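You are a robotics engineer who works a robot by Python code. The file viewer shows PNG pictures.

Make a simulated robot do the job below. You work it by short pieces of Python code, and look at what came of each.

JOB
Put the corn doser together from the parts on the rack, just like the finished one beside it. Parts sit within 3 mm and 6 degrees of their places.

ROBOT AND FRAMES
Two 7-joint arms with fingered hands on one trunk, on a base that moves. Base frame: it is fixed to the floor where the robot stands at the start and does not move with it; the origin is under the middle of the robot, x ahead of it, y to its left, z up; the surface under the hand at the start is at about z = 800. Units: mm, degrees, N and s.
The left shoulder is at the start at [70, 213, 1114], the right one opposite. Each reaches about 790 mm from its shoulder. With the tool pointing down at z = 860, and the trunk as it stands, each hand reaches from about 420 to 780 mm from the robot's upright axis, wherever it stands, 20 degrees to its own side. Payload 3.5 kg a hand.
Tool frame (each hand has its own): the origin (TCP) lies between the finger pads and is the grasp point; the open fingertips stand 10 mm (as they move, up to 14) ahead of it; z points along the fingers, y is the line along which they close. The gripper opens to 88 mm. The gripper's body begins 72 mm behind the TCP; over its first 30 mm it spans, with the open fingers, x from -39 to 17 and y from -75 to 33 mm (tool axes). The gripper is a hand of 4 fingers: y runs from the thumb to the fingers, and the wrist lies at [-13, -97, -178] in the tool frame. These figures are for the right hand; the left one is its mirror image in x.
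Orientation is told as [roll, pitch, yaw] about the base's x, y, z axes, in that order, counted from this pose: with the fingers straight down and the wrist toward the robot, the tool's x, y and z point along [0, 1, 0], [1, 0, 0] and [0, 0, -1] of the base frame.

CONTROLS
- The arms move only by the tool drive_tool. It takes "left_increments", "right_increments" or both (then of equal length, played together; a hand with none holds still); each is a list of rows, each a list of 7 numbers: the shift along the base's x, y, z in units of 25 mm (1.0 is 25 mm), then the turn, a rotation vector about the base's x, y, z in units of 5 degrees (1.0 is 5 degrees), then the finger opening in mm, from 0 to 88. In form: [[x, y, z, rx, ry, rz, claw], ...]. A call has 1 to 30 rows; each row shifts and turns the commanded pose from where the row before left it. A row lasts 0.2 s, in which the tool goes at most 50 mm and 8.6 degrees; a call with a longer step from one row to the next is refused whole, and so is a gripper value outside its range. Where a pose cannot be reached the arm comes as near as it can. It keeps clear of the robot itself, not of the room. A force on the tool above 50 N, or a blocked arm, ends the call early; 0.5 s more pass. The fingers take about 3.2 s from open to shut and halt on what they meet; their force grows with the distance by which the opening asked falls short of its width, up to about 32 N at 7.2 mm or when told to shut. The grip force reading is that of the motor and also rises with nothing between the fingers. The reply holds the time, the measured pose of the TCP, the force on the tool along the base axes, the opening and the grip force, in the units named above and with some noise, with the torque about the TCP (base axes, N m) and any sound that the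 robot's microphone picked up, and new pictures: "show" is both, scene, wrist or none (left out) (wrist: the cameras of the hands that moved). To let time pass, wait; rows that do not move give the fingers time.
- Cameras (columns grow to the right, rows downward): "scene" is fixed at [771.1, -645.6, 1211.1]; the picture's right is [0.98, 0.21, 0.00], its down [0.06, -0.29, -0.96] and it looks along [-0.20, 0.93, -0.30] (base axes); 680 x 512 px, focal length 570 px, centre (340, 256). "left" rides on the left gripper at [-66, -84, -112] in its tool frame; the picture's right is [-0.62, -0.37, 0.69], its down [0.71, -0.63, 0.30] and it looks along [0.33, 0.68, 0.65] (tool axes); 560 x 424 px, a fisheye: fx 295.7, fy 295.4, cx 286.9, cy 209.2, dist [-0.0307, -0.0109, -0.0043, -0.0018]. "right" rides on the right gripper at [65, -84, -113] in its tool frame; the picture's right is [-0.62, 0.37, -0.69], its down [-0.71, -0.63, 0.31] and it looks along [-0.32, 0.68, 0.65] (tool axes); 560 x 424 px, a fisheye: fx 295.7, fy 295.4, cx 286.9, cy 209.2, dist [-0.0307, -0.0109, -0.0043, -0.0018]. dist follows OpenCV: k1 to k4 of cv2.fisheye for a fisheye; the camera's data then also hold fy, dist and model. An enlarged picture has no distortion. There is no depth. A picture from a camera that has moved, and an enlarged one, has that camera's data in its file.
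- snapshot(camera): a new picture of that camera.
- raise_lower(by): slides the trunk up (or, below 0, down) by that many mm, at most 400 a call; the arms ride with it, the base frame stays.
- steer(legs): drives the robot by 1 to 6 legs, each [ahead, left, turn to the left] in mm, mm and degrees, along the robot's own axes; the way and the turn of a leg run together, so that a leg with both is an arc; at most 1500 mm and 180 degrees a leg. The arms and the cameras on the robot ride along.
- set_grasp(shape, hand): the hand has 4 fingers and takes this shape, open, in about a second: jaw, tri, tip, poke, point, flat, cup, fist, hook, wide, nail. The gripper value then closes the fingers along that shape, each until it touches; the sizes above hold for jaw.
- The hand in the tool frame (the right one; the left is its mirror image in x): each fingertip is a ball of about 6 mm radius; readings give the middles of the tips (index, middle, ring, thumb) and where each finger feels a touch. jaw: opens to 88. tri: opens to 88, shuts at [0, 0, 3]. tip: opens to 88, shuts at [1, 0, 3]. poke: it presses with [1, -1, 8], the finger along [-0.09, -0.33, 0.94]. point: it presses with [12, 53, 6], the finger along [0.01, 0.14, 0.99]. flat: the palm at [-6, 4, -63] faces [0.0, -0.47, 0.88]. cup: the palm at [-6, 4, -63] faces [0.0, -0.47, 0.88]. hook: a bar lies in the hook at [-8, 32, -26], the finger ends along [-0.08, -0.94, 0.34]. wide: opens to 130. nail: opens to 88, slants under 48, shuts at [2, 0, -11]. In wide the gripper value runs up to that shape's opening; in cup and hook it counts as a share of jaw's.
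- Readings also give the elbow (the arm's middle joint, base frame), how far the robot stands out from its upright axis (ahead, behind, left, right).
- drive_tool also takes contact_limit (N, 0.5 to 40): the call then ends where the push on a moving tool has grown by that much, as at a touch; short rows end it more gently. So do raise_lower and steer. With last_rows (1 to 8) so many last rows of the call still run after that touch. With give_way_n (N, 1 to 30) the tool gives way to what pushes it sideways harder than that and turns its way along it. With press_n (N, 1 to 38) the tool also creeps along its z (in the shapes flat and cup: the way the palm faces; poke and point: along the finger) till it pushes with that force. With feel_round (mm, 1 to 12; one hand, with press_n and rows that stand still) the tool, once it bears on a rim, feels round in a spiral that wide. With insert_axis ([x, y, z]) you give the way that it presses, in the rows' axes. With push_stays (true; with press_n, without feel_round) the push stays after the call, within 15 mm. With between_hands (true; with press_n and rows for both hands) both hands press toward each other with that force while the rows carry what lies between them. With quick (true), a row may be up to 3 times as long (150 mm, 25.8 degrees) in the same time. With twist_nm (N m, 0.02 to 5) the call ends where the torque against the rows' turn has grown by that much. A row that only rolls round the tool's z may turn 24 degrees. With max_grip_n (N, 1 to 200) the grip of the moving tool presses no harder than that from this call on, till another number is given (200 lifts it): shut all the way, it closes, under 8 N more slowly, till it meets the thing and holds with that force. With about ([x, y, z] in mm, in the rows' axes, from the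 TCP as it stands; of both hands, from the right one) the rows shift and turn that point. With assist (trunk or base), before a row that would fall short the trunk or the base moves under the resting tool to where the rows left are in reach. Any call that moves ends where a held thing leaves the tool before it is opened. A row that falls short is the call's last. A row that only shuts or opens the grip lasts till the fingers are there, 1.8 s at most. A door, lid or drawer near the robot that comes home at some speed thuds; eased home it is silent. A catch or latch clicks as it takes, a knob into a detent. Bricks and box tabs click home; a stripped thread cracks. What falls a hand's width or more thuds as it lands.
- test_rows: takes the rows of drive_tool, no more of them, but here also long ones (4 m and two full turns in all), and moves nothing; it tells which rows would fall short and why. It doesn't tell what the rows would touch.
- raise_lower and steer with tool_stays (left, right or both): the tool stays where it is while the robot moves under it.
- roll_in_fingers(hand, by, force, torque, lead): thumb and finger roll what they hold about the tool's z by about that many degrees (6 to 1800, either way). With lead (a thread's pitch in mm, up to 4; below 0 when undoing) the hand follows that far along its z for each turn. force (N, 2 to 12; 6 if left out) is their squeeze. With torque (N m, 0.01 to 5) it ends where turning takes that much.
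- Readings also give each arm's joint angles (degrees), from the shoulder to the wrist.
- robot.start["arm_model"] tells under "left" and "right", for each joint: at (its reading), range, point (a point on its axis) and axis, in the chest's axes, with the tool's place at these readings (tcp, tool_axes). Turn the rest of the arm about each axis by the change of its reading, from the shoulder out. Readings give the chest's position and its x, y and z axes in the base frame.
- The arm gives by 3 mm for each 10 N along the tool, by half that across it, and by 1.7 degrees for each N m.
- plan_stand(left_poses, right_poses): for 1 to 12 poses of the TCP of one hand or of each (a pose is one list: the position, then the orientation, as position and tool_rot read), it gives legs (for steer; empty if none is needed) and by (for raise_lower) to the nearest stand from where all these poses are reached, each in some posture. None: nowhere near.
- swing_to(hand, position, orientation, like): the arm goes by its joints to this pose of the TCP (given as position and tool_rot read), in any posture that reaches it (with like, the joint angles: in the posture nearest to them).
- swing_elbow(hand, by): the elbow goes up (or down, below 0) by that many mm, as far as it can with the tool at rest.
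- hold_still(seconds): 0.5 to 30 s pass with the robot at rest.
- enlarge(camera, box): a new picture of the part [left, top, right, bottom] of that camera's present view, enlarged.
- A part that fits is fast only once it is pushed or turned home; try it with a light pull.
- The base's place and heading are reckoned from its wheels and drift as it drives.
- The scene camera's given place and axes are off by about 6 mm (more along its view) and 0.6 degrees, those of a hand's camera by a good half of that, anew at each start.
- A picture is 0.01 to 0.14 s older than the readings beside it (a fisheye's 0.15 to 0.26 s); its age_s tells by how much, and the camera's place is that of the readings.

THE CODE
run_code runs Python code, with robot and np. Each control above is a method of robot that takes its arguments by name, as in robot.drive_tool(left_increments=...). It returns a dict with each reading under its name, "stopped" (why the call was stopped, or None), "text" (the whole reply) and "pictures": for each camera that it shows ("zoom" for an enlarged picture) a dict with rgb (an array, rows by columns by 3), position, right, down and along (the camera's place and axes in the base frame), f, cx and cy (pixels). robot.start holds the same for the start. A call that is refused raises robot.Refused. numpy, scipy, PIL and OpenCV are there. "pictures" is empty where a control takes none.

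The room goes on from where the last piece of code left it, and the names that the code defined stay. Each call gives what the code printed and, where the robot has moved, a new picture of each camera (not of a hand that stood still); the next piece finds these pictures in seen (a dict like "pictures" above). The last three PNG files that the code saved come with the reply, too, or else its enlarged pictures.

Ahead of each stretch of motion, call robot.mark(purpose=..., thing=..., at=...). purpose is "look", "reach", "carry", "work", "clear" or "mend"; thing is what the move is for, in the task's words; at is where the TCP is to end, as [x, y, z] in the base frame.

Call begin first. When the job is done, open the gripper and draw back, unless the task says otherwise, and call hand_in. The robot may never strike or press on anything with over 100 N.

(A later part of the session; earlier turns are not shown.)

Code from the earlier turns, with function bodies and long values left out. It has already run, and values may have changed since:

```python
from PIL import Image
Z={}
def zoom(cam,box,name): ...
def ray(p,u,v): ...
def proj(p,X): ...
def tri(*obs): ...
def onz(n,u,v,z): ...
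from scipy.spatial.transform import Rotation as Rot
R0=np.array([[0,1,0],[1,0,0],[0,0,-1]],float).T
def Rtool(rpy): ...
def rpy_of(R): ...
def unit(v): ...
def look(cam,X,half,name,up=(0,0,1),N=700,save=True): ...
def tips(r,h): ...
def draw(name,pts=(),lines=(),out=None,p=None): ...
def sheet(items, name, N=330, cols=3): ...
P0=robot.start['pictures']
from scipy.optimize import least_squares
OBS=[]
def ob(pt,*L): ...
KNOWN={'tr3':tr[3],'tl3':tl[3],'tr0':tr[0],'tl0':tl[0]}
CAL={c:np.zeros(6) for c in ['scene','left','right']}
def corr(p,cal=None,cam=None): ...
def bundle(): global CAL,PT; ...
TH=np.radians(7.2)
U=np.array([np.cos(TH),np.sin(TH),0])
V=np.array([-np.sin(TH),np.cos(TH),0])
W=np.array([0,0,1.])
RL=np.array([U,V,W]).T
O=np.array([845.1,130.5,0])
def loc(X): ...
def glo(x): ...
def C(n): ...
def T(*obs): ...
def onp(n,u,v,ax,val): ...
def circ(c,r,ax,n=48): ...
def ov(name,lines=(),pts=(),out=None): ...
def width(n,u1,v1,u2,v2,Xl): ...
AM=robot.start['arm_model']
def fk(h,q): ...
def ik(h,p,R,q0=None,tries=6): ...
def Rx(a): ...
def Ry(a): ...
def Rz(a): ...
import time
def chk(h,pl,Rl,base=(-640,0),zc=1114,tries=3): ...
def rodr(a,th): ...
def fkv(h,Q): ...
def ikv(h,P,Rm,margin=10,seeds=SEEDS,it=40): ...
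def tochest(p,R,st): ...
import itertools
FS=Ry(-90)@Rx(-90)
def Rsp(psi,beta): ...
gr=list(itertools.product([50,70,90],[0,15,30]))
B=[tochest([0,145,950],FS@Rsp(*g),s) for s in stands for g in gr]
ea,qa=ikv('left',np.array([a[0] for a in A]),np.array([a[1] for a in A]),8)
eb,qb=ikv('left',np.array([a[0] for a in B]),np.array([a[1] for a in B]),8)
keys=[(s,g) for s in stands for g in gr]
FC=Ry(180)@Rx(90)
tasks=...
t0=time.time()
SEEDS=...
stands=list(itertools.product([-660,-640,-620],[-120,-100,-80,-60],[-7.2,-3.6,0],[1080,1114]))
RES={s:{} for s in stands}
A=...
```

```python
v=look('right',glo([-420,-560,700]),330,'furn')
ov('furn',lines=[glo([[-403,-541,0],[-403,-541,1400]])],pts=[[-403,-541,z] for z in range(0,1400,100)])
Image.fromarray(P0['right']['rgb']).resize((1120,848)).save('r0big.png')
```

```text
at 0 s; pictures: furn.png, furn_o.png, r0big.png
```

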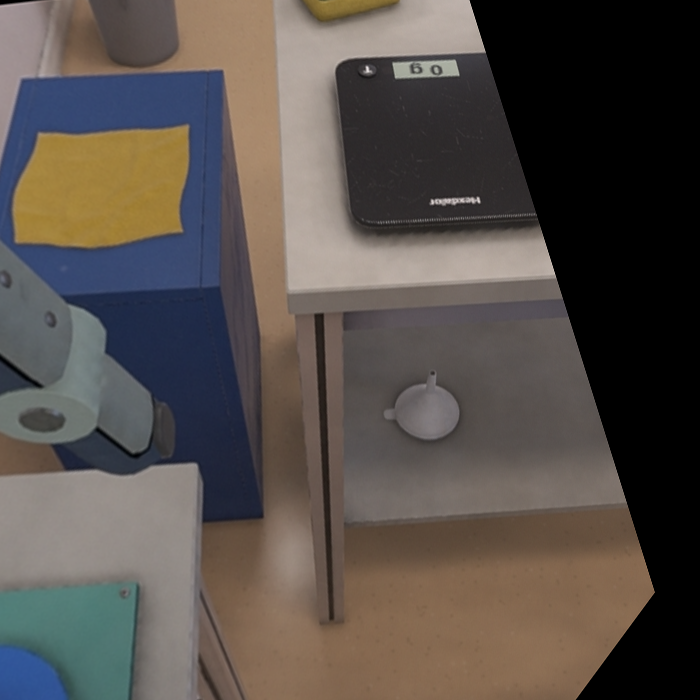

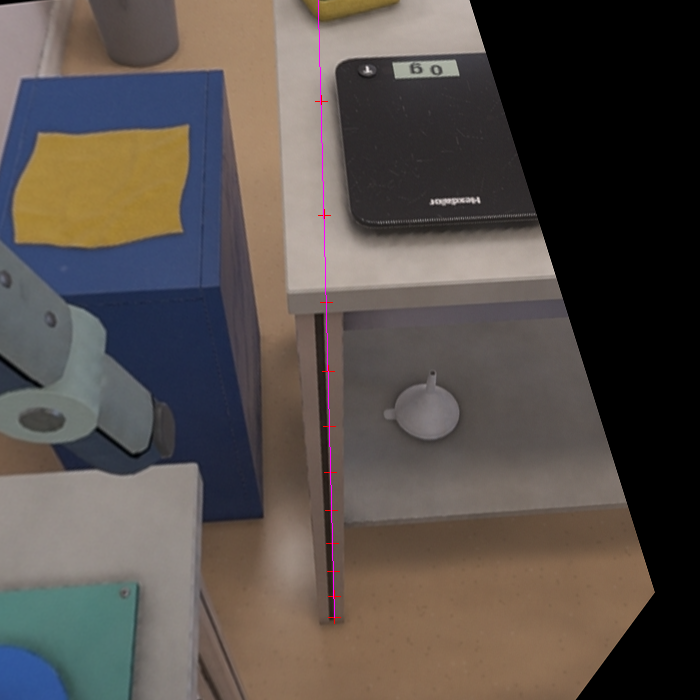

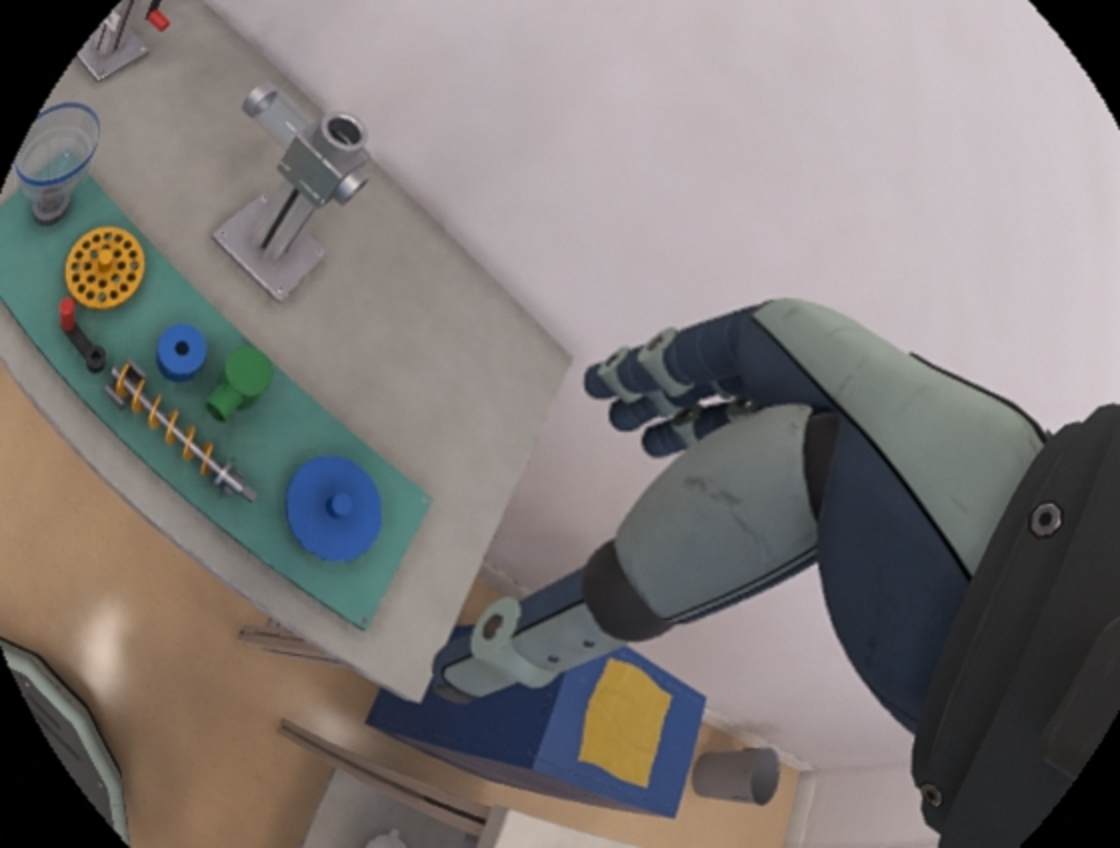

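```python
for n in Z: Z[n]['ep']=0
LAST={k:v for k,v in robot.start.items()}
def upd(r,h=None,quiet=False):
    LAST.update({k:v for k,v in r.items() if k!='pictures'})
    if not quiet: rep(h,r)
    return r
def pose(h): return loc(LAST[h+'_position']),RL.T@Rtool(LAST[h+'_tool_rot'])
def rep(h=None,r=None):
    for k in ([h] if h else ['left','right']):
        p,R=pose(k)
        print(k,'t',LAST['clock'],'p',p.round(1),'rpy',rpy_of(R).round(1),'F',(np.array(LAST[k+'_wrist_force'])@RL).round(1),'M',(np.array(LAST[k+'_moment'])@RL).round(2),'w',LAST[k+'_gripper_width'],'g',LAST[k+'_grip_force'],'q',np.round(LAST[k+'_joint angles']))
    if r is not None and r.get('stopped'): print('STOPPED',r['stopped'])
robot.mark(purpose='reach',thing='auger',at=glo([-230,-83,828]).round().tolist())
r=upd(robot.steer(legs=[[237,-47,3.5]])); print(r['text'])
r=upd(robot.set_grasp(shape='tri',hand='right'),'right'); print(r['text'])
```

```text
left t 2.5 p [-124.6  165.9 1156.6] rpy [-0.1  0.2 -3.8] F [-0.1  0.1 -0.3] M [ 0.01  0.02 -0.02] w 87.4 g 0.1 q [167.  44.  41. 103.  66. -23. -39.]
right t 2.5 p [ -67.5 -216.5 1220.5] rpy [-0.1  0.2 -3.7] F [0.3 1.  0.5] M [0.03 0.03 0.  ] w 87.7 g 0.1 q [153.   3.  45.  66.  60. -41. -26.]
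clock: 2.5
left_position: [700.7, 279.5, 1156.6]
left_tool_rot: [-0.1, 0.2, 3.4]
left_wrist_force: [-0.1, 0.1, -0.3]
left_moment: [0.01, 0.02, -0.02]
left_gripper_width: 87.4
left_grip_force: 0.1
left_shape: jaw
left_fingertips: [[-4.2, 48.5, 2.3], [9.6, 49.8, 2.4], [22.9, 49.9, 0.4], [-0.1, -50.2, 0.9]]
left_joint angles: [167.1, 44.2, 41.3, 102.6, 66.1, -23.0, -38.8]
left_elbow: [355.0, 372.2, 1330.0]
right_position: [805.3, -92.7, 1220.5]
right_tool_rot: [-0.1, 0.2, 3.5]
right_wrist_force: [0.2, 1.0, 0.5]
right_moment: [0.03, 0.03, 0.0]
right_gripper_width: 87.7
right_grip_force: 0.1
right_shape: jaw
right_fingertips: [[4.4, 49.3, 1.7], [-8.1, 49.6, 2.9], [-23.3, 50.2, -0.4], [-0.4, -49.8, 0.9]]
right_joint angles: [153.3, 3.2, 45.3, 66.3, 59.6, -40.6, -26.4]
right_elbow: [468.7, -234.9, 1367.9]
trunk travel left (down, up): [-677.0, 163.0]
robot x, y, heading: [234.3, -39.8, 3.6]
stands out: [629.0, 265.0, 485.0, 283.0]
chest position: [241.2, -37.6, 1113.6]
chest axes: [[0.9981, 0.061, -0.0039], [-0.061, 0.9981, -0.001], [0.0038, 0.0012, 1.0]]
right t 3.4 p [ -67.7 -216.2 1221.8] rpy [-0.1  0.1 -3.7] F [0.5 0.1 0.2] M [ 0.    0.   -0.01] w 86.4 g 0.0 q [153.   3.  45.  66.  60. -40. -26.]
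clock: 3.4
left_position: [699.5, 280.6, 1157.2]
left_tool_rot: [-0.1, 0.1, 3.4]
left_wrist_force: [0.0, 0.6, -0.8]
left_moment: [-0.01, 0.01, -0.01]
left_gripper_width: 87.4
left_grip_force: 0.0
left_shape: jaw
left_fingertips: [[-4.2, 48.5, 2.3], [9.6, 49.8, 2.4], [22.9, 49.9, 0.4], [-0.1, -50.2, 0.9]]
left_joint angles: [167.2, 44.3, 41.3, 102.7, 66.1, -22.9, -38.8]
left_elbow: [355.0, 372.2, 1330.0]
right_position: [805.0, -92.5, 1221.8]
right_tool_rot: [-0.1, 0.1, 3.5]
right_wrist_force: [0.5, 0.2, 0.2]
right_moment: [0.0, 0.0, -0.01]
right_gripper_width: 86.4
right_grip_force: 0.0
right_shape: tri
right_fingertips: [[7.4, 48.7, 1.0], [-7.0, 50.1, 3.0], [-21.5, -6.5, -43.2], [-0.4, -49.8, 0.9]]
right_joint angles: [153.3, 3.2, 45.3, 66.4, 59.6, -40.5, -26.3]
right_elbow: [468.7, -234.9, 1367.9]
trunk travel left (down, up): [-677.0, 163.0]
robot x, y, heading: [234.3, -39.8, 3.6]
stands out: [627.0, 265.0, 485.0, 283.0]
chest position: [239.0, -39.4, 1114.2]
chest axes: [[0.9981, 0.061, -0.0025], [-0.061, 0.9981, -0.001], [0.0024, 0.0012, 1.0]]
at 3 s; pictures: scene, right, left
```

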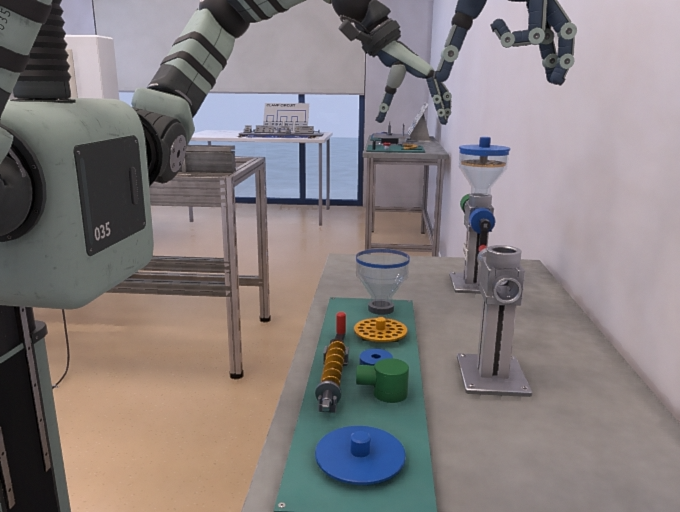

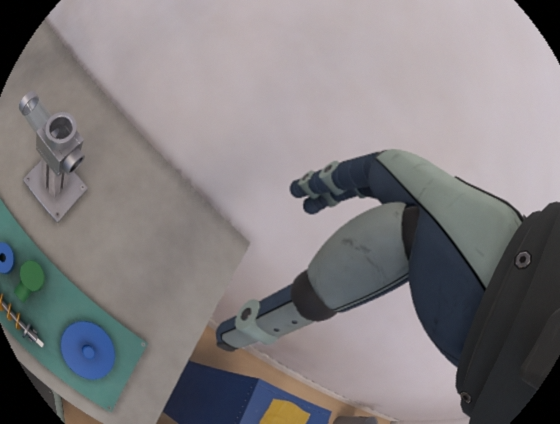

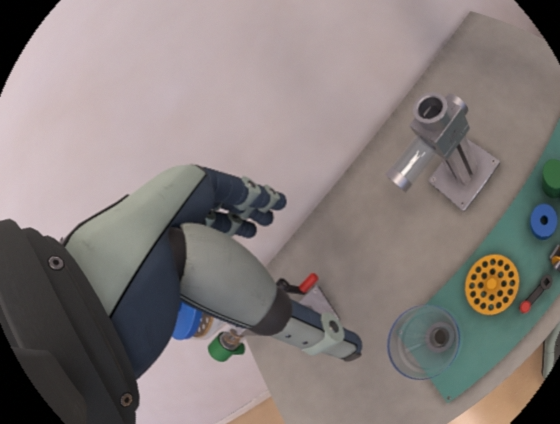

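```python
def pred(cam,X):
    # nominal-frame point at which X should appear
    p=dict(robot.snapshot(camera=cam)['pictures'][cam],cam=cam); q=corr(p)
    Rq=np.array([q['right'],q['down'],q['along']]); Rp=np.array([p['right'],p['down'],p['along']])
    return p['position']+Rp.T@(Rq@(np.array(X,float)-q['position']))
def lk(cam,xl,half,name,**k): return look(cam,pred(cam,glo(xl)),half,name,**k)
tr1=tips(LAST,'right'); tl1=tips(LAST,'left')
sheet([('right',pred('right',PT[n]),16,'e1r'+n) for n in ['sA','sB','sC','m3','m4','lid','cap']]+[('right',pred('right',PT['top']),28,'e1rtop')]+
      [('left',pred('left',PT[n]),16,'e1l'+n) for n in ['sA','sB','sD','m1','sv','cap','red']]+[('left',pred('left',PT['top']),28,'e1ltop')],'sh5',N=250,cols=4)
sheet([('scene',pred('scene',tr1[3]),20,'e1tr'),('scene',pred('scene',tl1[3]),20,'e1tl')],'sh6',cols=2)
lk('left',[30,430,950],150,'mod_l')
```

```text
at 3 s; pictures: sh5.png, sh6.png, mod_l.png
```

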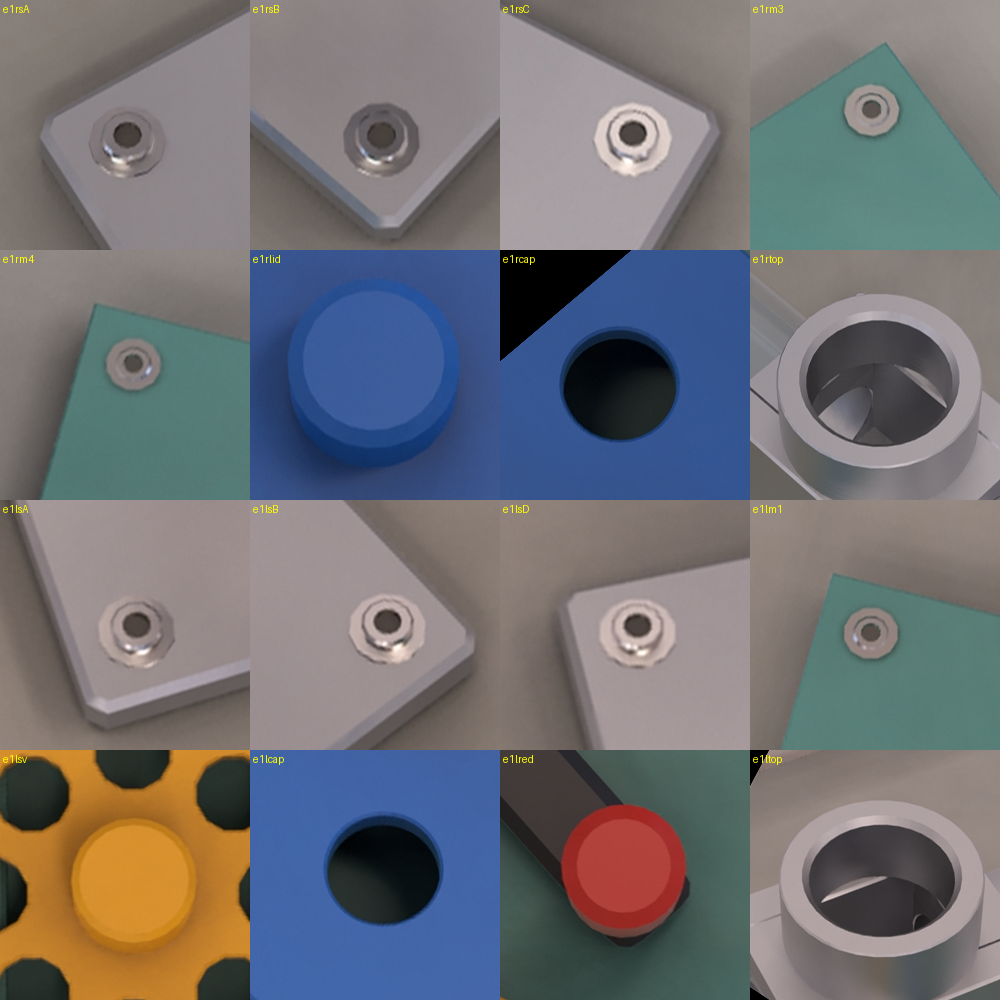

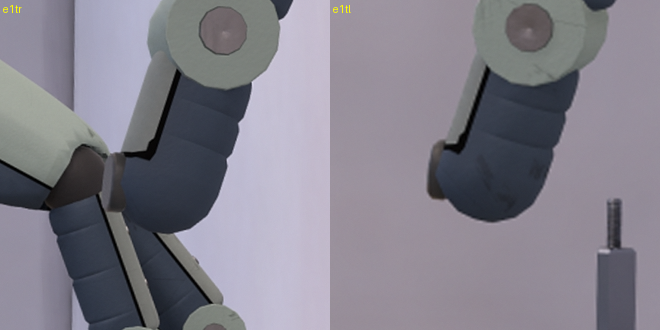

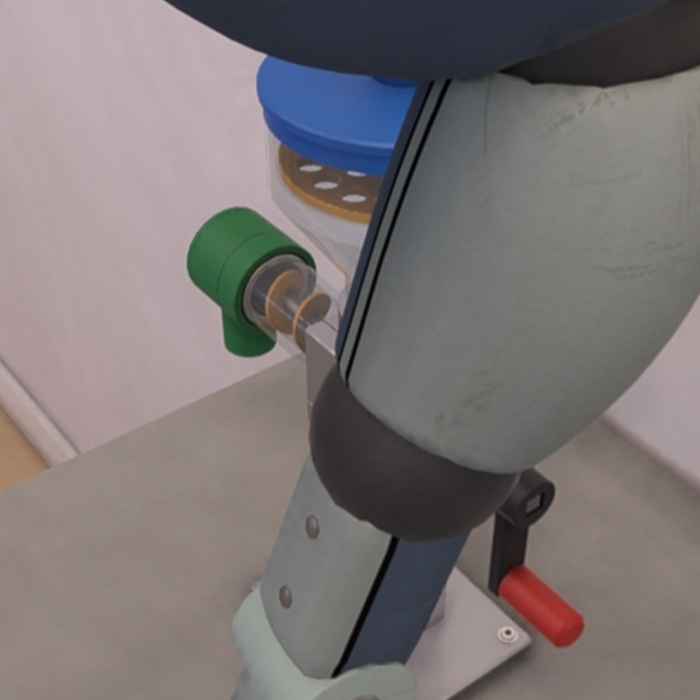

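```python
for n,u,v in [('sA',127,135),('sB',381,135),('sC',633,134),('m3',871,109),('m4',133,363),('lid',373.5,360),('cap',619.5,384),('top',879,380)]: ob(n,('e1r'+n,u,v))
for n,u,v in [('sA',136.5,625),('sB',387,621),('sD',637.5,626),('m1',871,632),('sv',134,880),('cap',383.5,869),('red',623.5,865.5),('top',882,877)]: ob(n,('e1l'+n,u,v))
ob('e1tr',('e1tr',168,179)); ob('e1tl',('e1tl',493,167))
KNOWN.update(e1tr=tr1[3],e1tl=tl1[3]); K0={'tr3','tl3','tr0','tl0'}
def bundle():
    global CAL,PT,O,RL,TH,U,V,E0
    names=sorted({o[0] for o in OBS})
    X0=[KNOWN[n] if n in KNOWN else PT[n] if n in PT else tri(*[(corr(o[1]),o[2],o[3]) for o in OBS if o[0]==n])[0] for n in names]
    def unpack(x):
        return {c:x[6*i:6*i+6] for i,c in enumerate(['scene','left','right'])},x[18:21],{n:x[21+3*i:24+3*i] for i,n in enumerate(names)}
    def res(x):
        cal,e,P=unpack(x); r=[]; Re=Rz(e[2]); te=np.r_[e[:2],0]
        for n,p,u,v in OBS:
            q=corr(p,cal)
            if p.get('ep')==0 and p['cam']!='scene':
                q['position']=Re@q['position']+te
                for k in ['right','down','along']: q[k]=Re@q[k]
            dist=np.linalg.norm(P[n]-q['position'])
            r+=list((proj(q,P[n])[0]-[u,v])/q['f']*dist/0.4)
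        r+=list(cal['scene']/[5,5,8,.5,.5,.5])+list(cal['left']/[2.5,2.5,4,.3,.3,.3])+list(cal['right']/[2.5,2.5,4,.3,.3,.3])+list(e/[3,3,.3])
        for n in KNOWN: r+=list((P[n]-(Re@KNOWN[n]+te if n in K0 else KNOWN[n]))/0.7)
        for g in (['sA','sB','sC','sD','ms1','ms2'],['m1','m2','m3','m4']):
            z=np.array([P[n][2] for n in g]); r+=list((z-z.mean())/0.1)
        r+=list((P['top'][:2]-np.mean([P[n][:2] for n in ['sA','sB','sC','sD']],0))/0.3)
        return np.array(r)
    s=least_squares(res,np.r_[CAL['scene'],CAL['left'],CAL['right'],0,0,0,np.ravel(X0)])
    CAL,E0,PT=unpack(s.x); sd=np.sqrt(np.diag(np.linalg.inv(s.jac.T@s.jac))); cs,es,ps=unpack(sd)
    print('cost',s.cost,len(s.fun),len(s.x),'max',np.abs(s.fun).max(),'E0',E0)
    for c in CAL: print(c,CAL[c].round(2),cs[c].round(2))
    d=PT['m1']+PT['m2']-PT['m3']-PT['m4']; TH=np.arctan2(-d[0],d[1])
    U=np.array([np.cos(TH),np.sin(TH),0]);V=np.array([-np.sin(TH),np.cos(TH),0]); RL=np.array([U,V,W]).T; O=np.r_[PT['top'][:2],0]
    print('TH',np.degrees(TH),'O',O)
    for n in names:
        if n not in KNOWN: print(n,loc(PT[n]).round(1),ps[n].round(1))
bundle()
def C(n):
    p=Z[n]; q=corr(p)
    if p.get('ep')==0 and p['cam']!='scene':
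        Re=Rz(E0[2]); q['position']=Re@q['position']+np.r_[E0[:2],0]
        for k in ['right','down','along']: q[k]=Re@q[k]
    return q
print('rear face',T(('h_s',307,576),('h_r',621,397)))
print('sq end top',T(('a_r',641,390),('a_l',523,175),('s_a',146,348)))
print('tip',T(('a_r',101,240),('a_l',148,514)))
print('disc',T(('a_r',527,360),('a_l',455,241)))
lk('left',[30,500,945],50,'msp'); lk('right',[-230,-100,828],65,'ag_r'); lk('right',[0,-30,960],50,'h_r2')
```

```text
cost 14.203460574701683 187 87 max 1.6336292840347442 E0 [-0.841 -0.964 -0.038]
scene [ 1.68  0.46 -7.92  0.18  0.82 -0.3 ] [1.29 0.86 2.17 0.04 0.09 0.08]
left [-2.61 -1.56 -1.21 -0.05  0.24 -0.25] [0.54 0.59 0.61 0.09 0.07 0.07]
right [-1.28  3.96  0.49 -0.12 -0.09 -0.37] [0.55 0.53 0.64 0.09 0.08 0.07]
TH 7.175742311483607 O [845.31  129.112   0.   ]
cap [-171.   -17.5  832.3] [0.6 0.6 1.2]
hub [-233.4   43.2  824. ] [0.7 0.7 1.6]
lid [-184.6 -223.8  838.1] [0.7 0.8 1.3]
m1 [-258.6  263.8  810.3] [0.8 1.  1.3]
m2 [-112.2  263.7  810.4] [0.8 1.  1.3]
m3 [-258.8 -304.1  810.3] [0.8 1.  1.3]
m4 [-112.  -304.3  810.3] [0.8 1.  1.3]
ms1 [ -6.  354.8 810. ] [0.9 1.3 1.3]
ms2 [ -6.  446.9 810. ] [1.  1.5 1.3]
red [-230.3   91.4  851.4] [0.6 0.6 1.2]
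sA [-36.1  46.1 810. ] [0.6 0.6 1.3]
sB [-36.  -46.2 810. ] [0.6 0.6 1.3]
sC [ 36.3 -46.2 810. ] [0.8 0.6 1.3]
sD [ 36.3  46.  810. ] [0.8 0.7 1.3]
sv [-165.5  105.3  838.4] [0.6 0.6 1.2]
top [  0.    0.  993.6] [0.6 0.5 0.9]
rear face (array([  0.2, -44.3, 950.3]), [0.1, 0.1])
sq end top (array([-230.4, -154.1,  830.6]), [0.5, 0.5, 0.2])
tip (array([-231.7,   20.2,  829.6]), [0.2, 0.2])
disc (array([-230.4, -118.8,  827.7]), [0.3, 0.3])
at 3 s; pictures: msp.png, ag_r.png, h_r2.png
```

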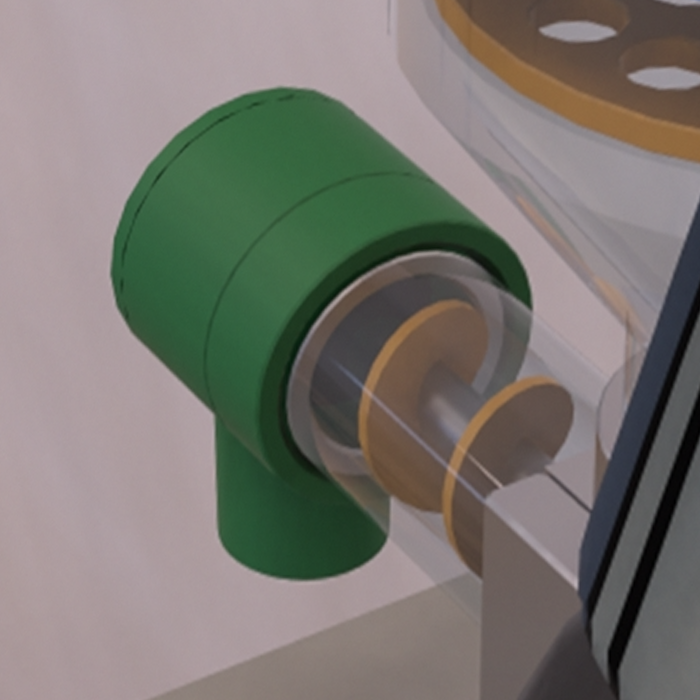

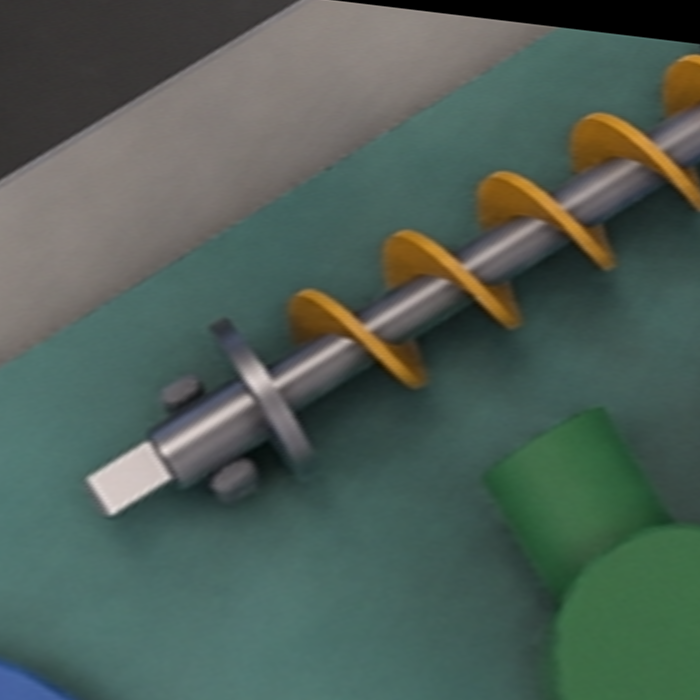

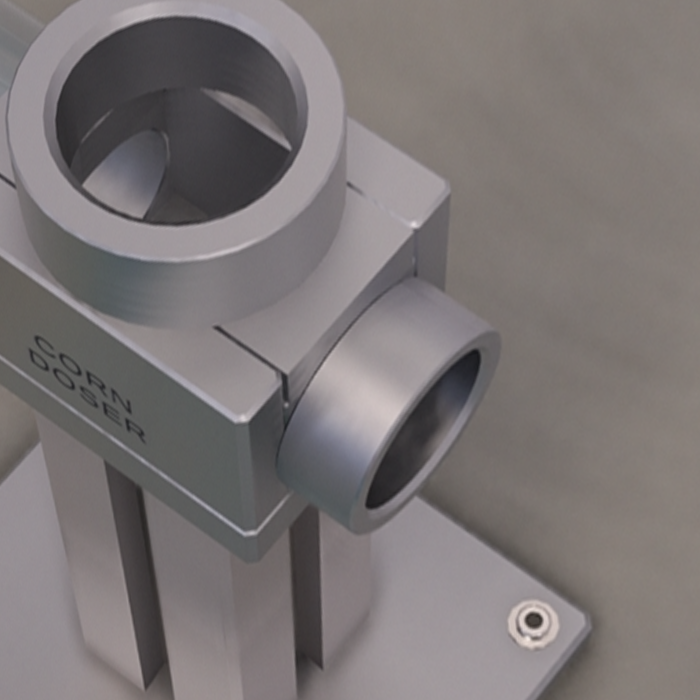

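```python
def helix(u0,z0,v0,pitch=21.33,r=13.5):
    v=np.linspace(-106,14,400); a=(v-v0)/pitch*2*np.pi
    return np.c_[u0+r*np.cos(a),v,z0-r*np.sin(a)]
for n in ['ag_r','a_l','s_a']:
    ov(n,lines=[glo(helix(-230.4,827,-94)),circ([-230.4,-120.3,827],16.7,1),glo([[-230.4+a*4.1,-154.5,827+b*4.1] for a,b in [(1,1),(1,-1),(-1,-1),(-1,1),(1,1)]]),circ([-230.4,21,827],4.5,1)])
from scipy.spatial.transform import Slerp
from scipy.ndimage import uniform_filter1d
GRIP={'left':88,'right':88}
def mkrows(h,wps,vmax=40,wmax=7.5,blend=25,n=None,ramp=2,start=None):
    # wps: list of (p,R,w) in the local frame; None keeps the value
    p,R=start or pose(h); w=GRIP[h]; Ps=[p];Rs=[R];Ws=[w]
    for a in wps:
        a=list(a)+[None]*(3-len(a))
        p=p if a[0] is None else np.array(a[0],float); R=R if a[1] is None else a[1]; w=w if a[2] is None else a[2]
        Ps.append(p);Rs.append(R);Ws.append(w)
    Ps=np.array(Ps); RR=Rot.from_matrix(np.array(Rs))
    d=np.maximum(np.linalg.norm(np.diff(Ps,axis=0),axis=1)/vmax,np.degrees((RR[1:]*RR[:-1].inv()).magnitude())/wmax)+1e-4
    S=np.r_[0,np.cumsum(d)]; s=np.linspace(0,S[-1],600)
    P=np.c_[[np.interp(s,S,Ps[:,i]) for i in range(3)]].T
    k=int(min(250,blend/vmax/S[-1]*600))
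    if k>0 and len(wps)>1:
        Pp=np.r_[2*P[0]-P[k:0:-1],P,2*P[-1]-P[-2:-k-2:-1]]; P=uniform_filter1d(Pp,2*k+1,axis=0)[k:-k]
    m=1
    while True:
        prof=np.minimum(1,np.minimum(np.arange(1,m+1),np.arange(m,0,-1))/(ramp+1))
        if prof.sum()>=S[-1] and (n is None or m>=n): break
        m+=1
    t=np.clip(np.r_[0,np.cumsum(prof)]/prof.sum()*S[-1],0,S[-1])
    Pt=np.c_[[np.interp(t,s,P[:,i]) for i in range(3)]].T; Rt=Slerp(S,RR)(t); Wt=np.interp(t,S,Ws)
    dp=np.diff(Pt,axis=0)@RL.T/25; dr=np.degrees((Rt[1:]*Rt[:-1].inv()).as_rotvec())@RL.T/5
    return np.c_[dp,dr,Wt[1:]].round(5).tolist()
def go(h,wps,vmax=40,wmax=7.5,blend=25,n=None,ramp=2,hold=0,test=False,**kw):
    rows=mkrows(h,wps,vmax,wmax,blend,n,ramp); rows+=[[0]*6+[rows[-1][6]]]*hold
    if test:
        print(len(rows),robot.test_rows(**{h+'_increments':rows})['text']); return
    r=robot.drive_tool(**{h+'_increments':rows},**kw); GRIP[h]=rows[-1][6]
    upd(r,h); extra(r); return r
def still(h,w=None,n=1,**kw):
    w=GRIP[h] if w is None else w
    r=robot.drive_tool(**{h+'_increments':[[0]*6+[w]]*n},**kw); GRIP[h]=w
    upd(r,h); extra(r); return r
def extra(r):
    for line in r['text'].split('\n'):
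        if line.split(':')[0] not in robot.start: print('  >',line)
go('right',[([-230.4,-83.3,920],R0,50),([-230.4,-83.3,862],R0,45)],test=True)
```

```text
13 every row is in reach
right fingertips at the last pose, as now bent (base frame): [[673.0, 30.0, 859.0], [676.0, 16.0, 858.0], [622.0, -5.0, 904.0], [576.0, 10.0, 860.0]]
at 3 s; pictures: scene, ag_r_o.png, a_l_o.png, s_a_o.png
```

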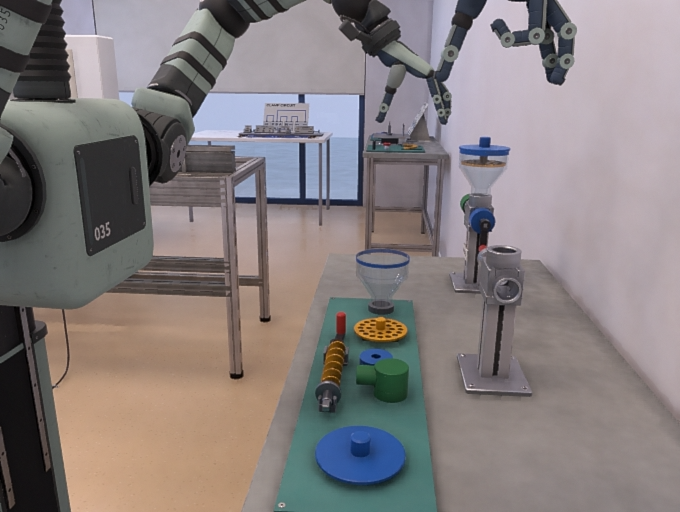

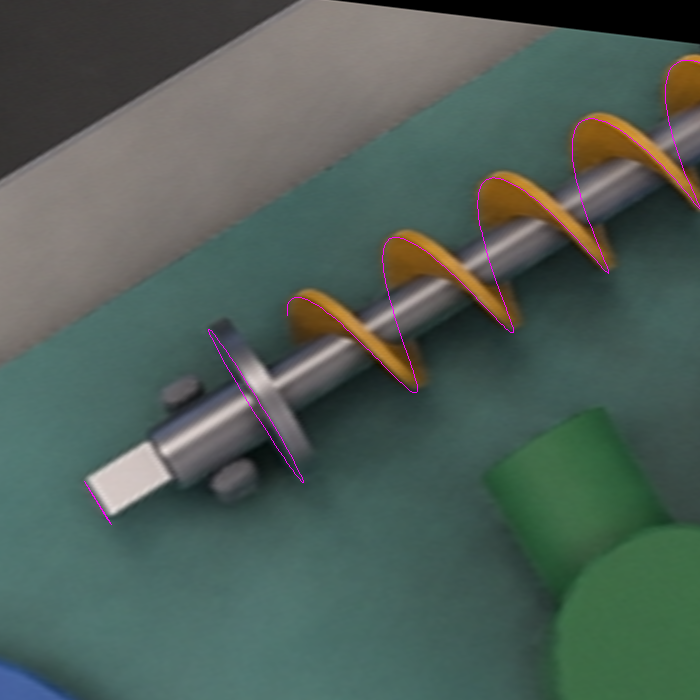

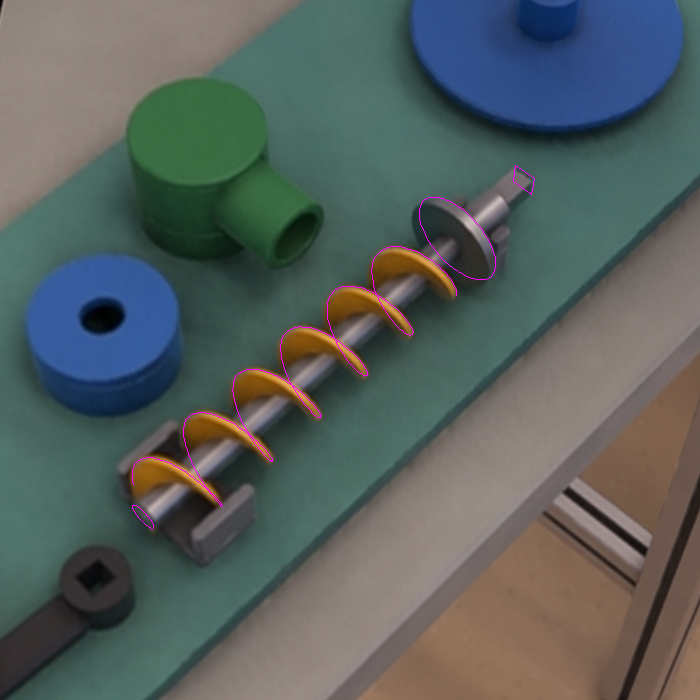

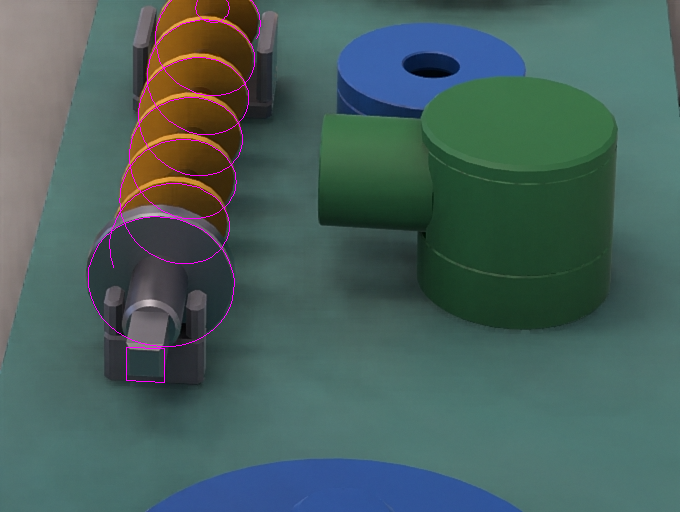

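```python
RA=Ry(-20)@R0
wp=[([-231.4,-83.9,920],RA,38),([-231.4,-83.9,862],RA,38)]
go('right',wp,test=True)
robot.mark(purpose='reach',thing='auger',at=glo([-231.4,-83.9,829.6]).round().tolist())
r=go('right',wp)
def tipsl(h): return loc(tips(LAST,h))
print(LAST['right_fingertips'],tipsl('right').round(1))
def ball(n,c,r):
    return circ(c,r,loc(C(n)['position'])-np.array(c))
def showtips(h,cam,xl,half,name,lines=(),**k):
    lk(cam,xl,half,name,save=False,**k); ov(name,lines=[ball(name,c,6.5) for c in tipsl(h)]+list(lines),out=name)
showtips('right','scene',[-215,-84,865],65,'g1')
showtips('right','right',[-225,-84,845],50,'g2',[glo(helix(-230.7,827.7,-93.7))])
```

```text
13 right hand would fall short: row 11, 12, 13 (row 11: the arm would meet the robot's body; short by 37.0 mm and 1.0 degrees; another posture of the arm reaches the last pose; with assist the robot looks for a place from which the rows are in reach)
right fingertips at the last pose, as now bent (base frame): [[670.0, 28.0, 875.0], [673.0, 15.0, 875.0], [607.0, -8.0, 899.0], [578.0, 10.0, 842.0]]
right t 7.2 p [-225.2  -92.7  934.4] rpy [ -0.1 -19.   -0.5] F [-0.2  0.2  0.2] M [-0.   -0.01 -0.01] w 37.0 g 0.1 q [132. -17.  68. 132.  84.  24.  58.]
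  > right hand out of reach, approached as far as the arm can: row 11 (row 11: the arm would meet the robot's body; short by 37.0 mm and 1.0 degrees)
  > right joints allow a turn about the tool's z of: [0.0, -30.0]
[[6.4, 25.7, 3.5], [-6.7, 24.9, 2.5], [-21.3, -6.3, -46.0], [-0.4, -24.8, 1.7]] [[-199.7  -86.5  939.4]
 [-200.9  -99.6  940.2]
 [-246.3 -113.8  975.9]
 [-248.1  -92.9  924.7]]
at 7 s; pictures: scene, right, g1.png, g2.png
```

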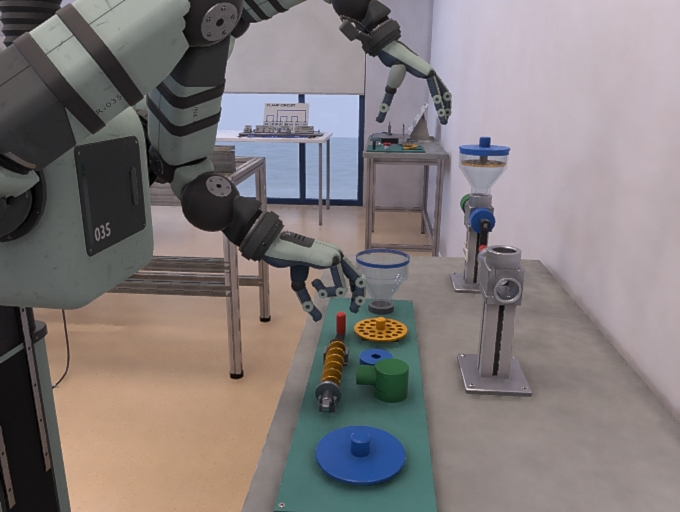

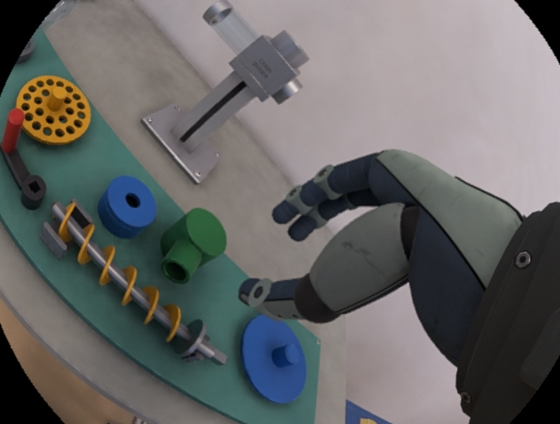

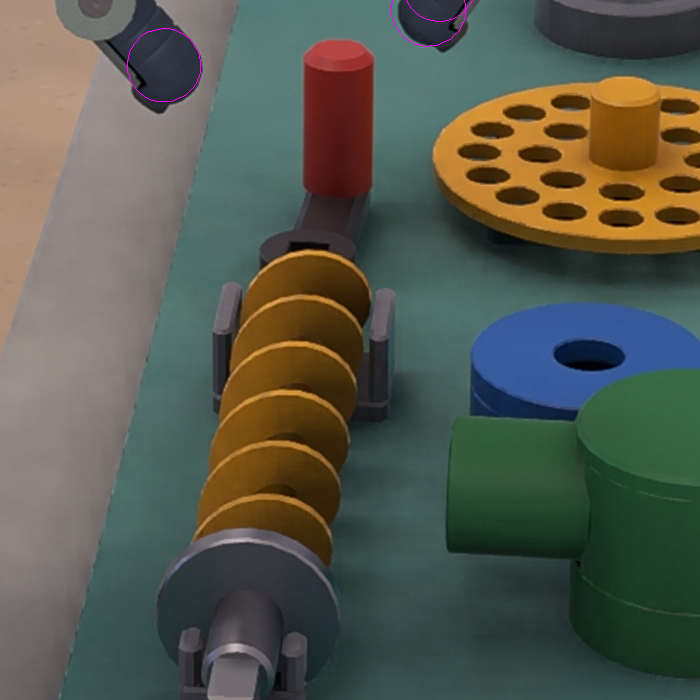

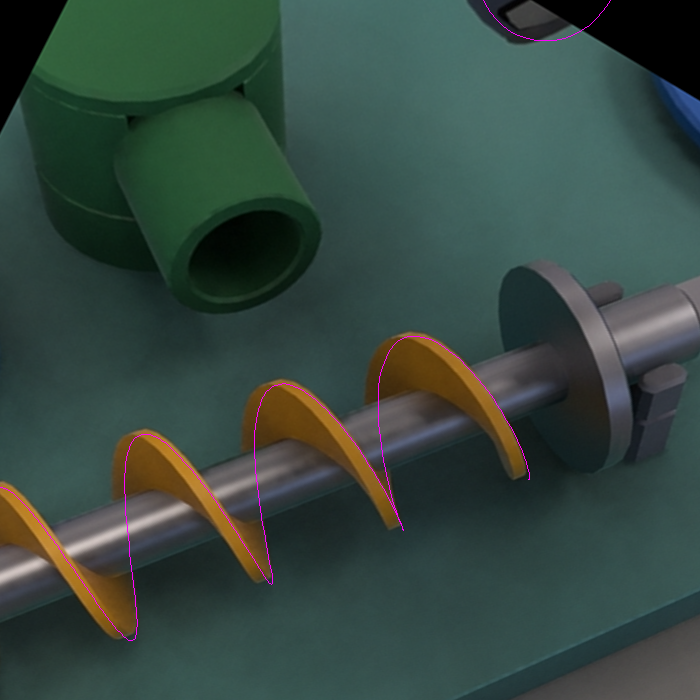

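```python
_go=go
def go(h,wps,test=False,force=False,**kw):
    mk={k:kw[k] for k in ['vmax','wmax','blend','n','ramp'] if k in kw}
    rows=mkrows(h,wps,**mk); t=robot.test_rows(**{h+'_increments':rows})['text']
    ok=t.startswith('every row')
    if test or not ok: print(len(rows),t.split('\n')[0])
    if test: return ok
    if not ok and not force: raise RuntimeError('not in reach, nothing moved')
    return _go(h,wps,**kw)
for a in [0,-8,-12,-16,-20]:
    print(a); go('right',[([-231.4,-83.9,880],Ry(a)@R0,38),([-231.4,-83.9,829.6])],test=True)
def chest(): return loc(LAST['chest position']),RL.T@np.array(LAST['chest axes']).T
def sols(h,p,R,margin=3,n=60):
    c,Rc=chest(); lo,hi=np.array(AM[h]['range']).T; out=[]
    S=np.vstack([SEEDS,np.random.default_rng(1).uniform(lo+20,hi-20,(n,7))])
    for s in S:
        e,q=ikv(h,(Rc.T@(np.array(p)-c))[None],(Rc.T@R)[None],margin,seeds=s[None],it=60)
        if e[0]<0.5 and all(np.abs(q[0]-o).max()>10 for o in out): out.append(q[0])
    out.sort(key=lambda q:q[0])
    for q in out: print(q.round(),'elbow',(c+Rc@fk(h,q)[2][3]).round())
    return out
print(chest()[0],loc(LAST['right_elbow']))
sols('right',[-231.4,-83.9,830],RA)
showtips('right','scene',[-225,-93,955],55,'g1')
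```

```text
0
Traceback (most recent call last):
  File "code24", line 12, in <module>
    print(a); go('right',[([-231.4,-83.9,880],Ry(a)@R0,38),([-231.4,-83.9,829.6])],test=True)
              ~~^^^^^^^^^^^^^^^^^^^^^^^^^^^^^^^^^^^^^^^^^^^^^^^^^^^^^^^^^^^^^^^^^^^^^^^^^^^^^
  File "code24", line 5, in go
    rows=mkrows(h,wps,**mk); t=robot.test_rows(**{h+'_increments':rows})['text']
  File "code22", line 17, in mkrows
    Ps=np.array(Ps); RR=Rot.from_matrix(np.array(Rs))
ValueError: setting an array element with a sequence. The requested array has an inhomogeneous shape after 1 dimensions. The detected shape was (3,) + inhomogeneous part.
at 7 s; pictures: none, as the robot has not moved
```

```python
for a in [0,-8,-12,-16,-20]:
    print(a); go('right',[([-231.4,-83.9,880],Ry(a)@R0,38),([-231.4,-83.9,829.6],)],test=True)
def chest(): return loc(LAST['chest position']),RL.T@np.array(LAST['chest axes']).T
def sols(h,p,R,margin=3,n=60):
    c,Rc=chest(); lo,hi=np.array(AM[h]['range']).T; out=[]
    S=np.vstack([SEEDS,np.random.default_rng(1).uniform(lo+20,hi-20,(n,7))])
    for s in S:
        e,q=ikv(h,(Rc.T@(np.array(p)-c))[None],(Rc.T@R)[None],margin,seeds=s[None],it=60)
        if e[0]<0.5 and all(np.abs(q[0]-o).max()>10 for o in out): out.append(q[0])
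    out.sort(key=lambda q:q[0])
    for q in out: print(q.round(),'elbow',(c+Rc@fk(h,q)[2][3]).round())
    return out
print(chest()[0],loc(LAST['right_elbow']))
sols('right',[-231.4,-83.9,830],RA)
showtips('right','scene',[-225,-93,955],55,'g1')
```

```text
0
6 every row is in reach
-8
5 every row is in reach
-12
5 every row is in reach
-16
5 right hand would fall short: row 1, 2, 3, 4, 5 (row 1: the arm would meet the robot's body; short by 7.0 mm and 0.0 degrees; another posture of the arm reaches the last pose; with assist the robot looks for a place from which the rows are in reach)
-20
5 right hand would fall short: row 1, 2, 3, 4, 5 (row 1: the arm would meet the robot's body; short by 10.0 mm and 0.0 degrees; another posture of the arm reaches the last pose; with assist the robot looks for a place from which the rows are in reach)
[-622.449  -90.973 1112.5  ] [-351.354 -211.278 1288.8  ]
[ 24.   4. 129. 123.  76. 112. -60.] elbow [-434. -313.  849.]
[ 38.  14. 110. 125.  45. 107. -69.] elbow [-385. -365.  887.]
[ 44.  16. 102. 125.  32. 106. -73.] elbow [-366. -377.  908.]
[ 56.  18.  86. 126.   8. 105. -81.] elbow [-334. -387.  950.]
[ 61.  17.  80. 126.  -2. 105. -84.] elbow [-322. -385.  968.]
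[ 75.  12.  61. 125. -33. 106. -95.] elbow [-292. -361. 1023.]
[ 80.   7.  54. 125. -46. 107. -99.] elbow [-282. -343. 1046.]
[  91.   -6.   38.  123.  -76.  112. -107.] elbow [-275. -281. 1095.]
at 7 s; pictures: scene, g1.png
```

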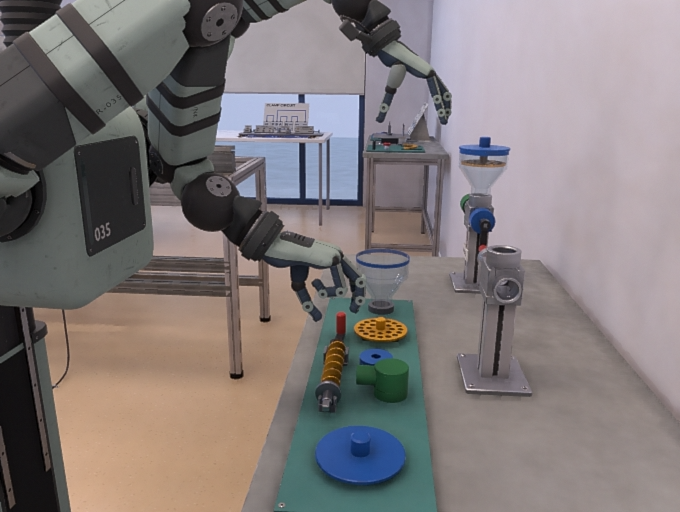

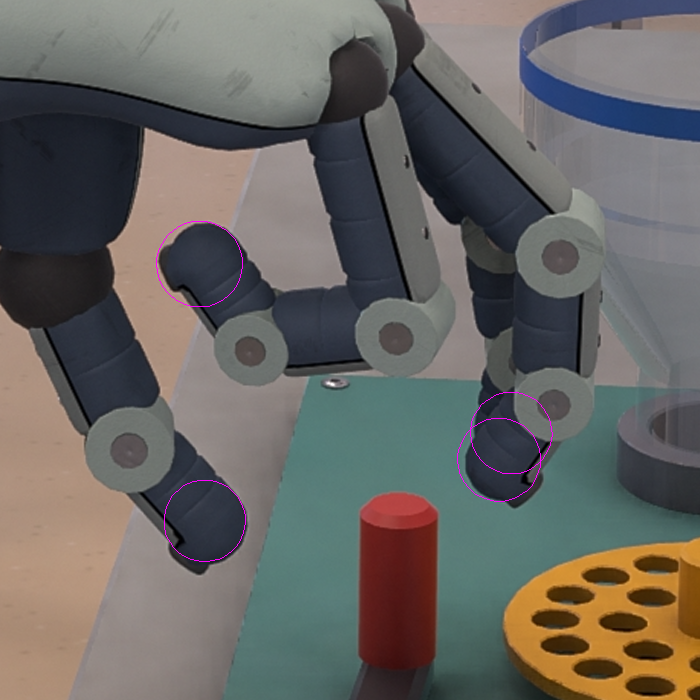

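```python
RA=Ry(-12)@R0
robot.mark(purpose='reach',thing='auger',at=glo([-232,-96,829.6]).round().tolist())
r=go('right',[([-232,-96,885],RA,33),([-232.2,-96,850],)],vmax=25)
print(LAST['right_fingertips'],tipsl('right').round(1))
outl=circ([-195.6,-80.5,836],12.5,0)
showtips('right','scene',[-220,-96,850],45,'g1',[outl])
showtips('right','right',[-215,-90,845],40,'g2',[glo(helix(-230.7,827.7,-93.7)),outl])
```

```text
right t 8.8 p [-231.8  -93.7  849.4] rpy [  0.2 -12.1   0.3] F [0.2 0.7 0.1] M [-0.02  0.02  0.04] w 32.2 g 0.2 q [120. -21.  57. 126.  78.  33.  56.]
  > right joints allow a turn about the tool's z of: [0.0, -20.0]
[[7.5, 22.9, 3.2], [-6.8, 22.4, 2.9], [-20.7, -6.5, -46.6], [0.1, -23.4, 2.4]] [[-208.8  -86.   851.1]
 [-209.3 -100.3  851.2]
 [-247.8 -114.6  893.5]
 [-254.2  -93.7  842.1]]
at 9 s; pictures: scene, right, g1.png, g2.png
```

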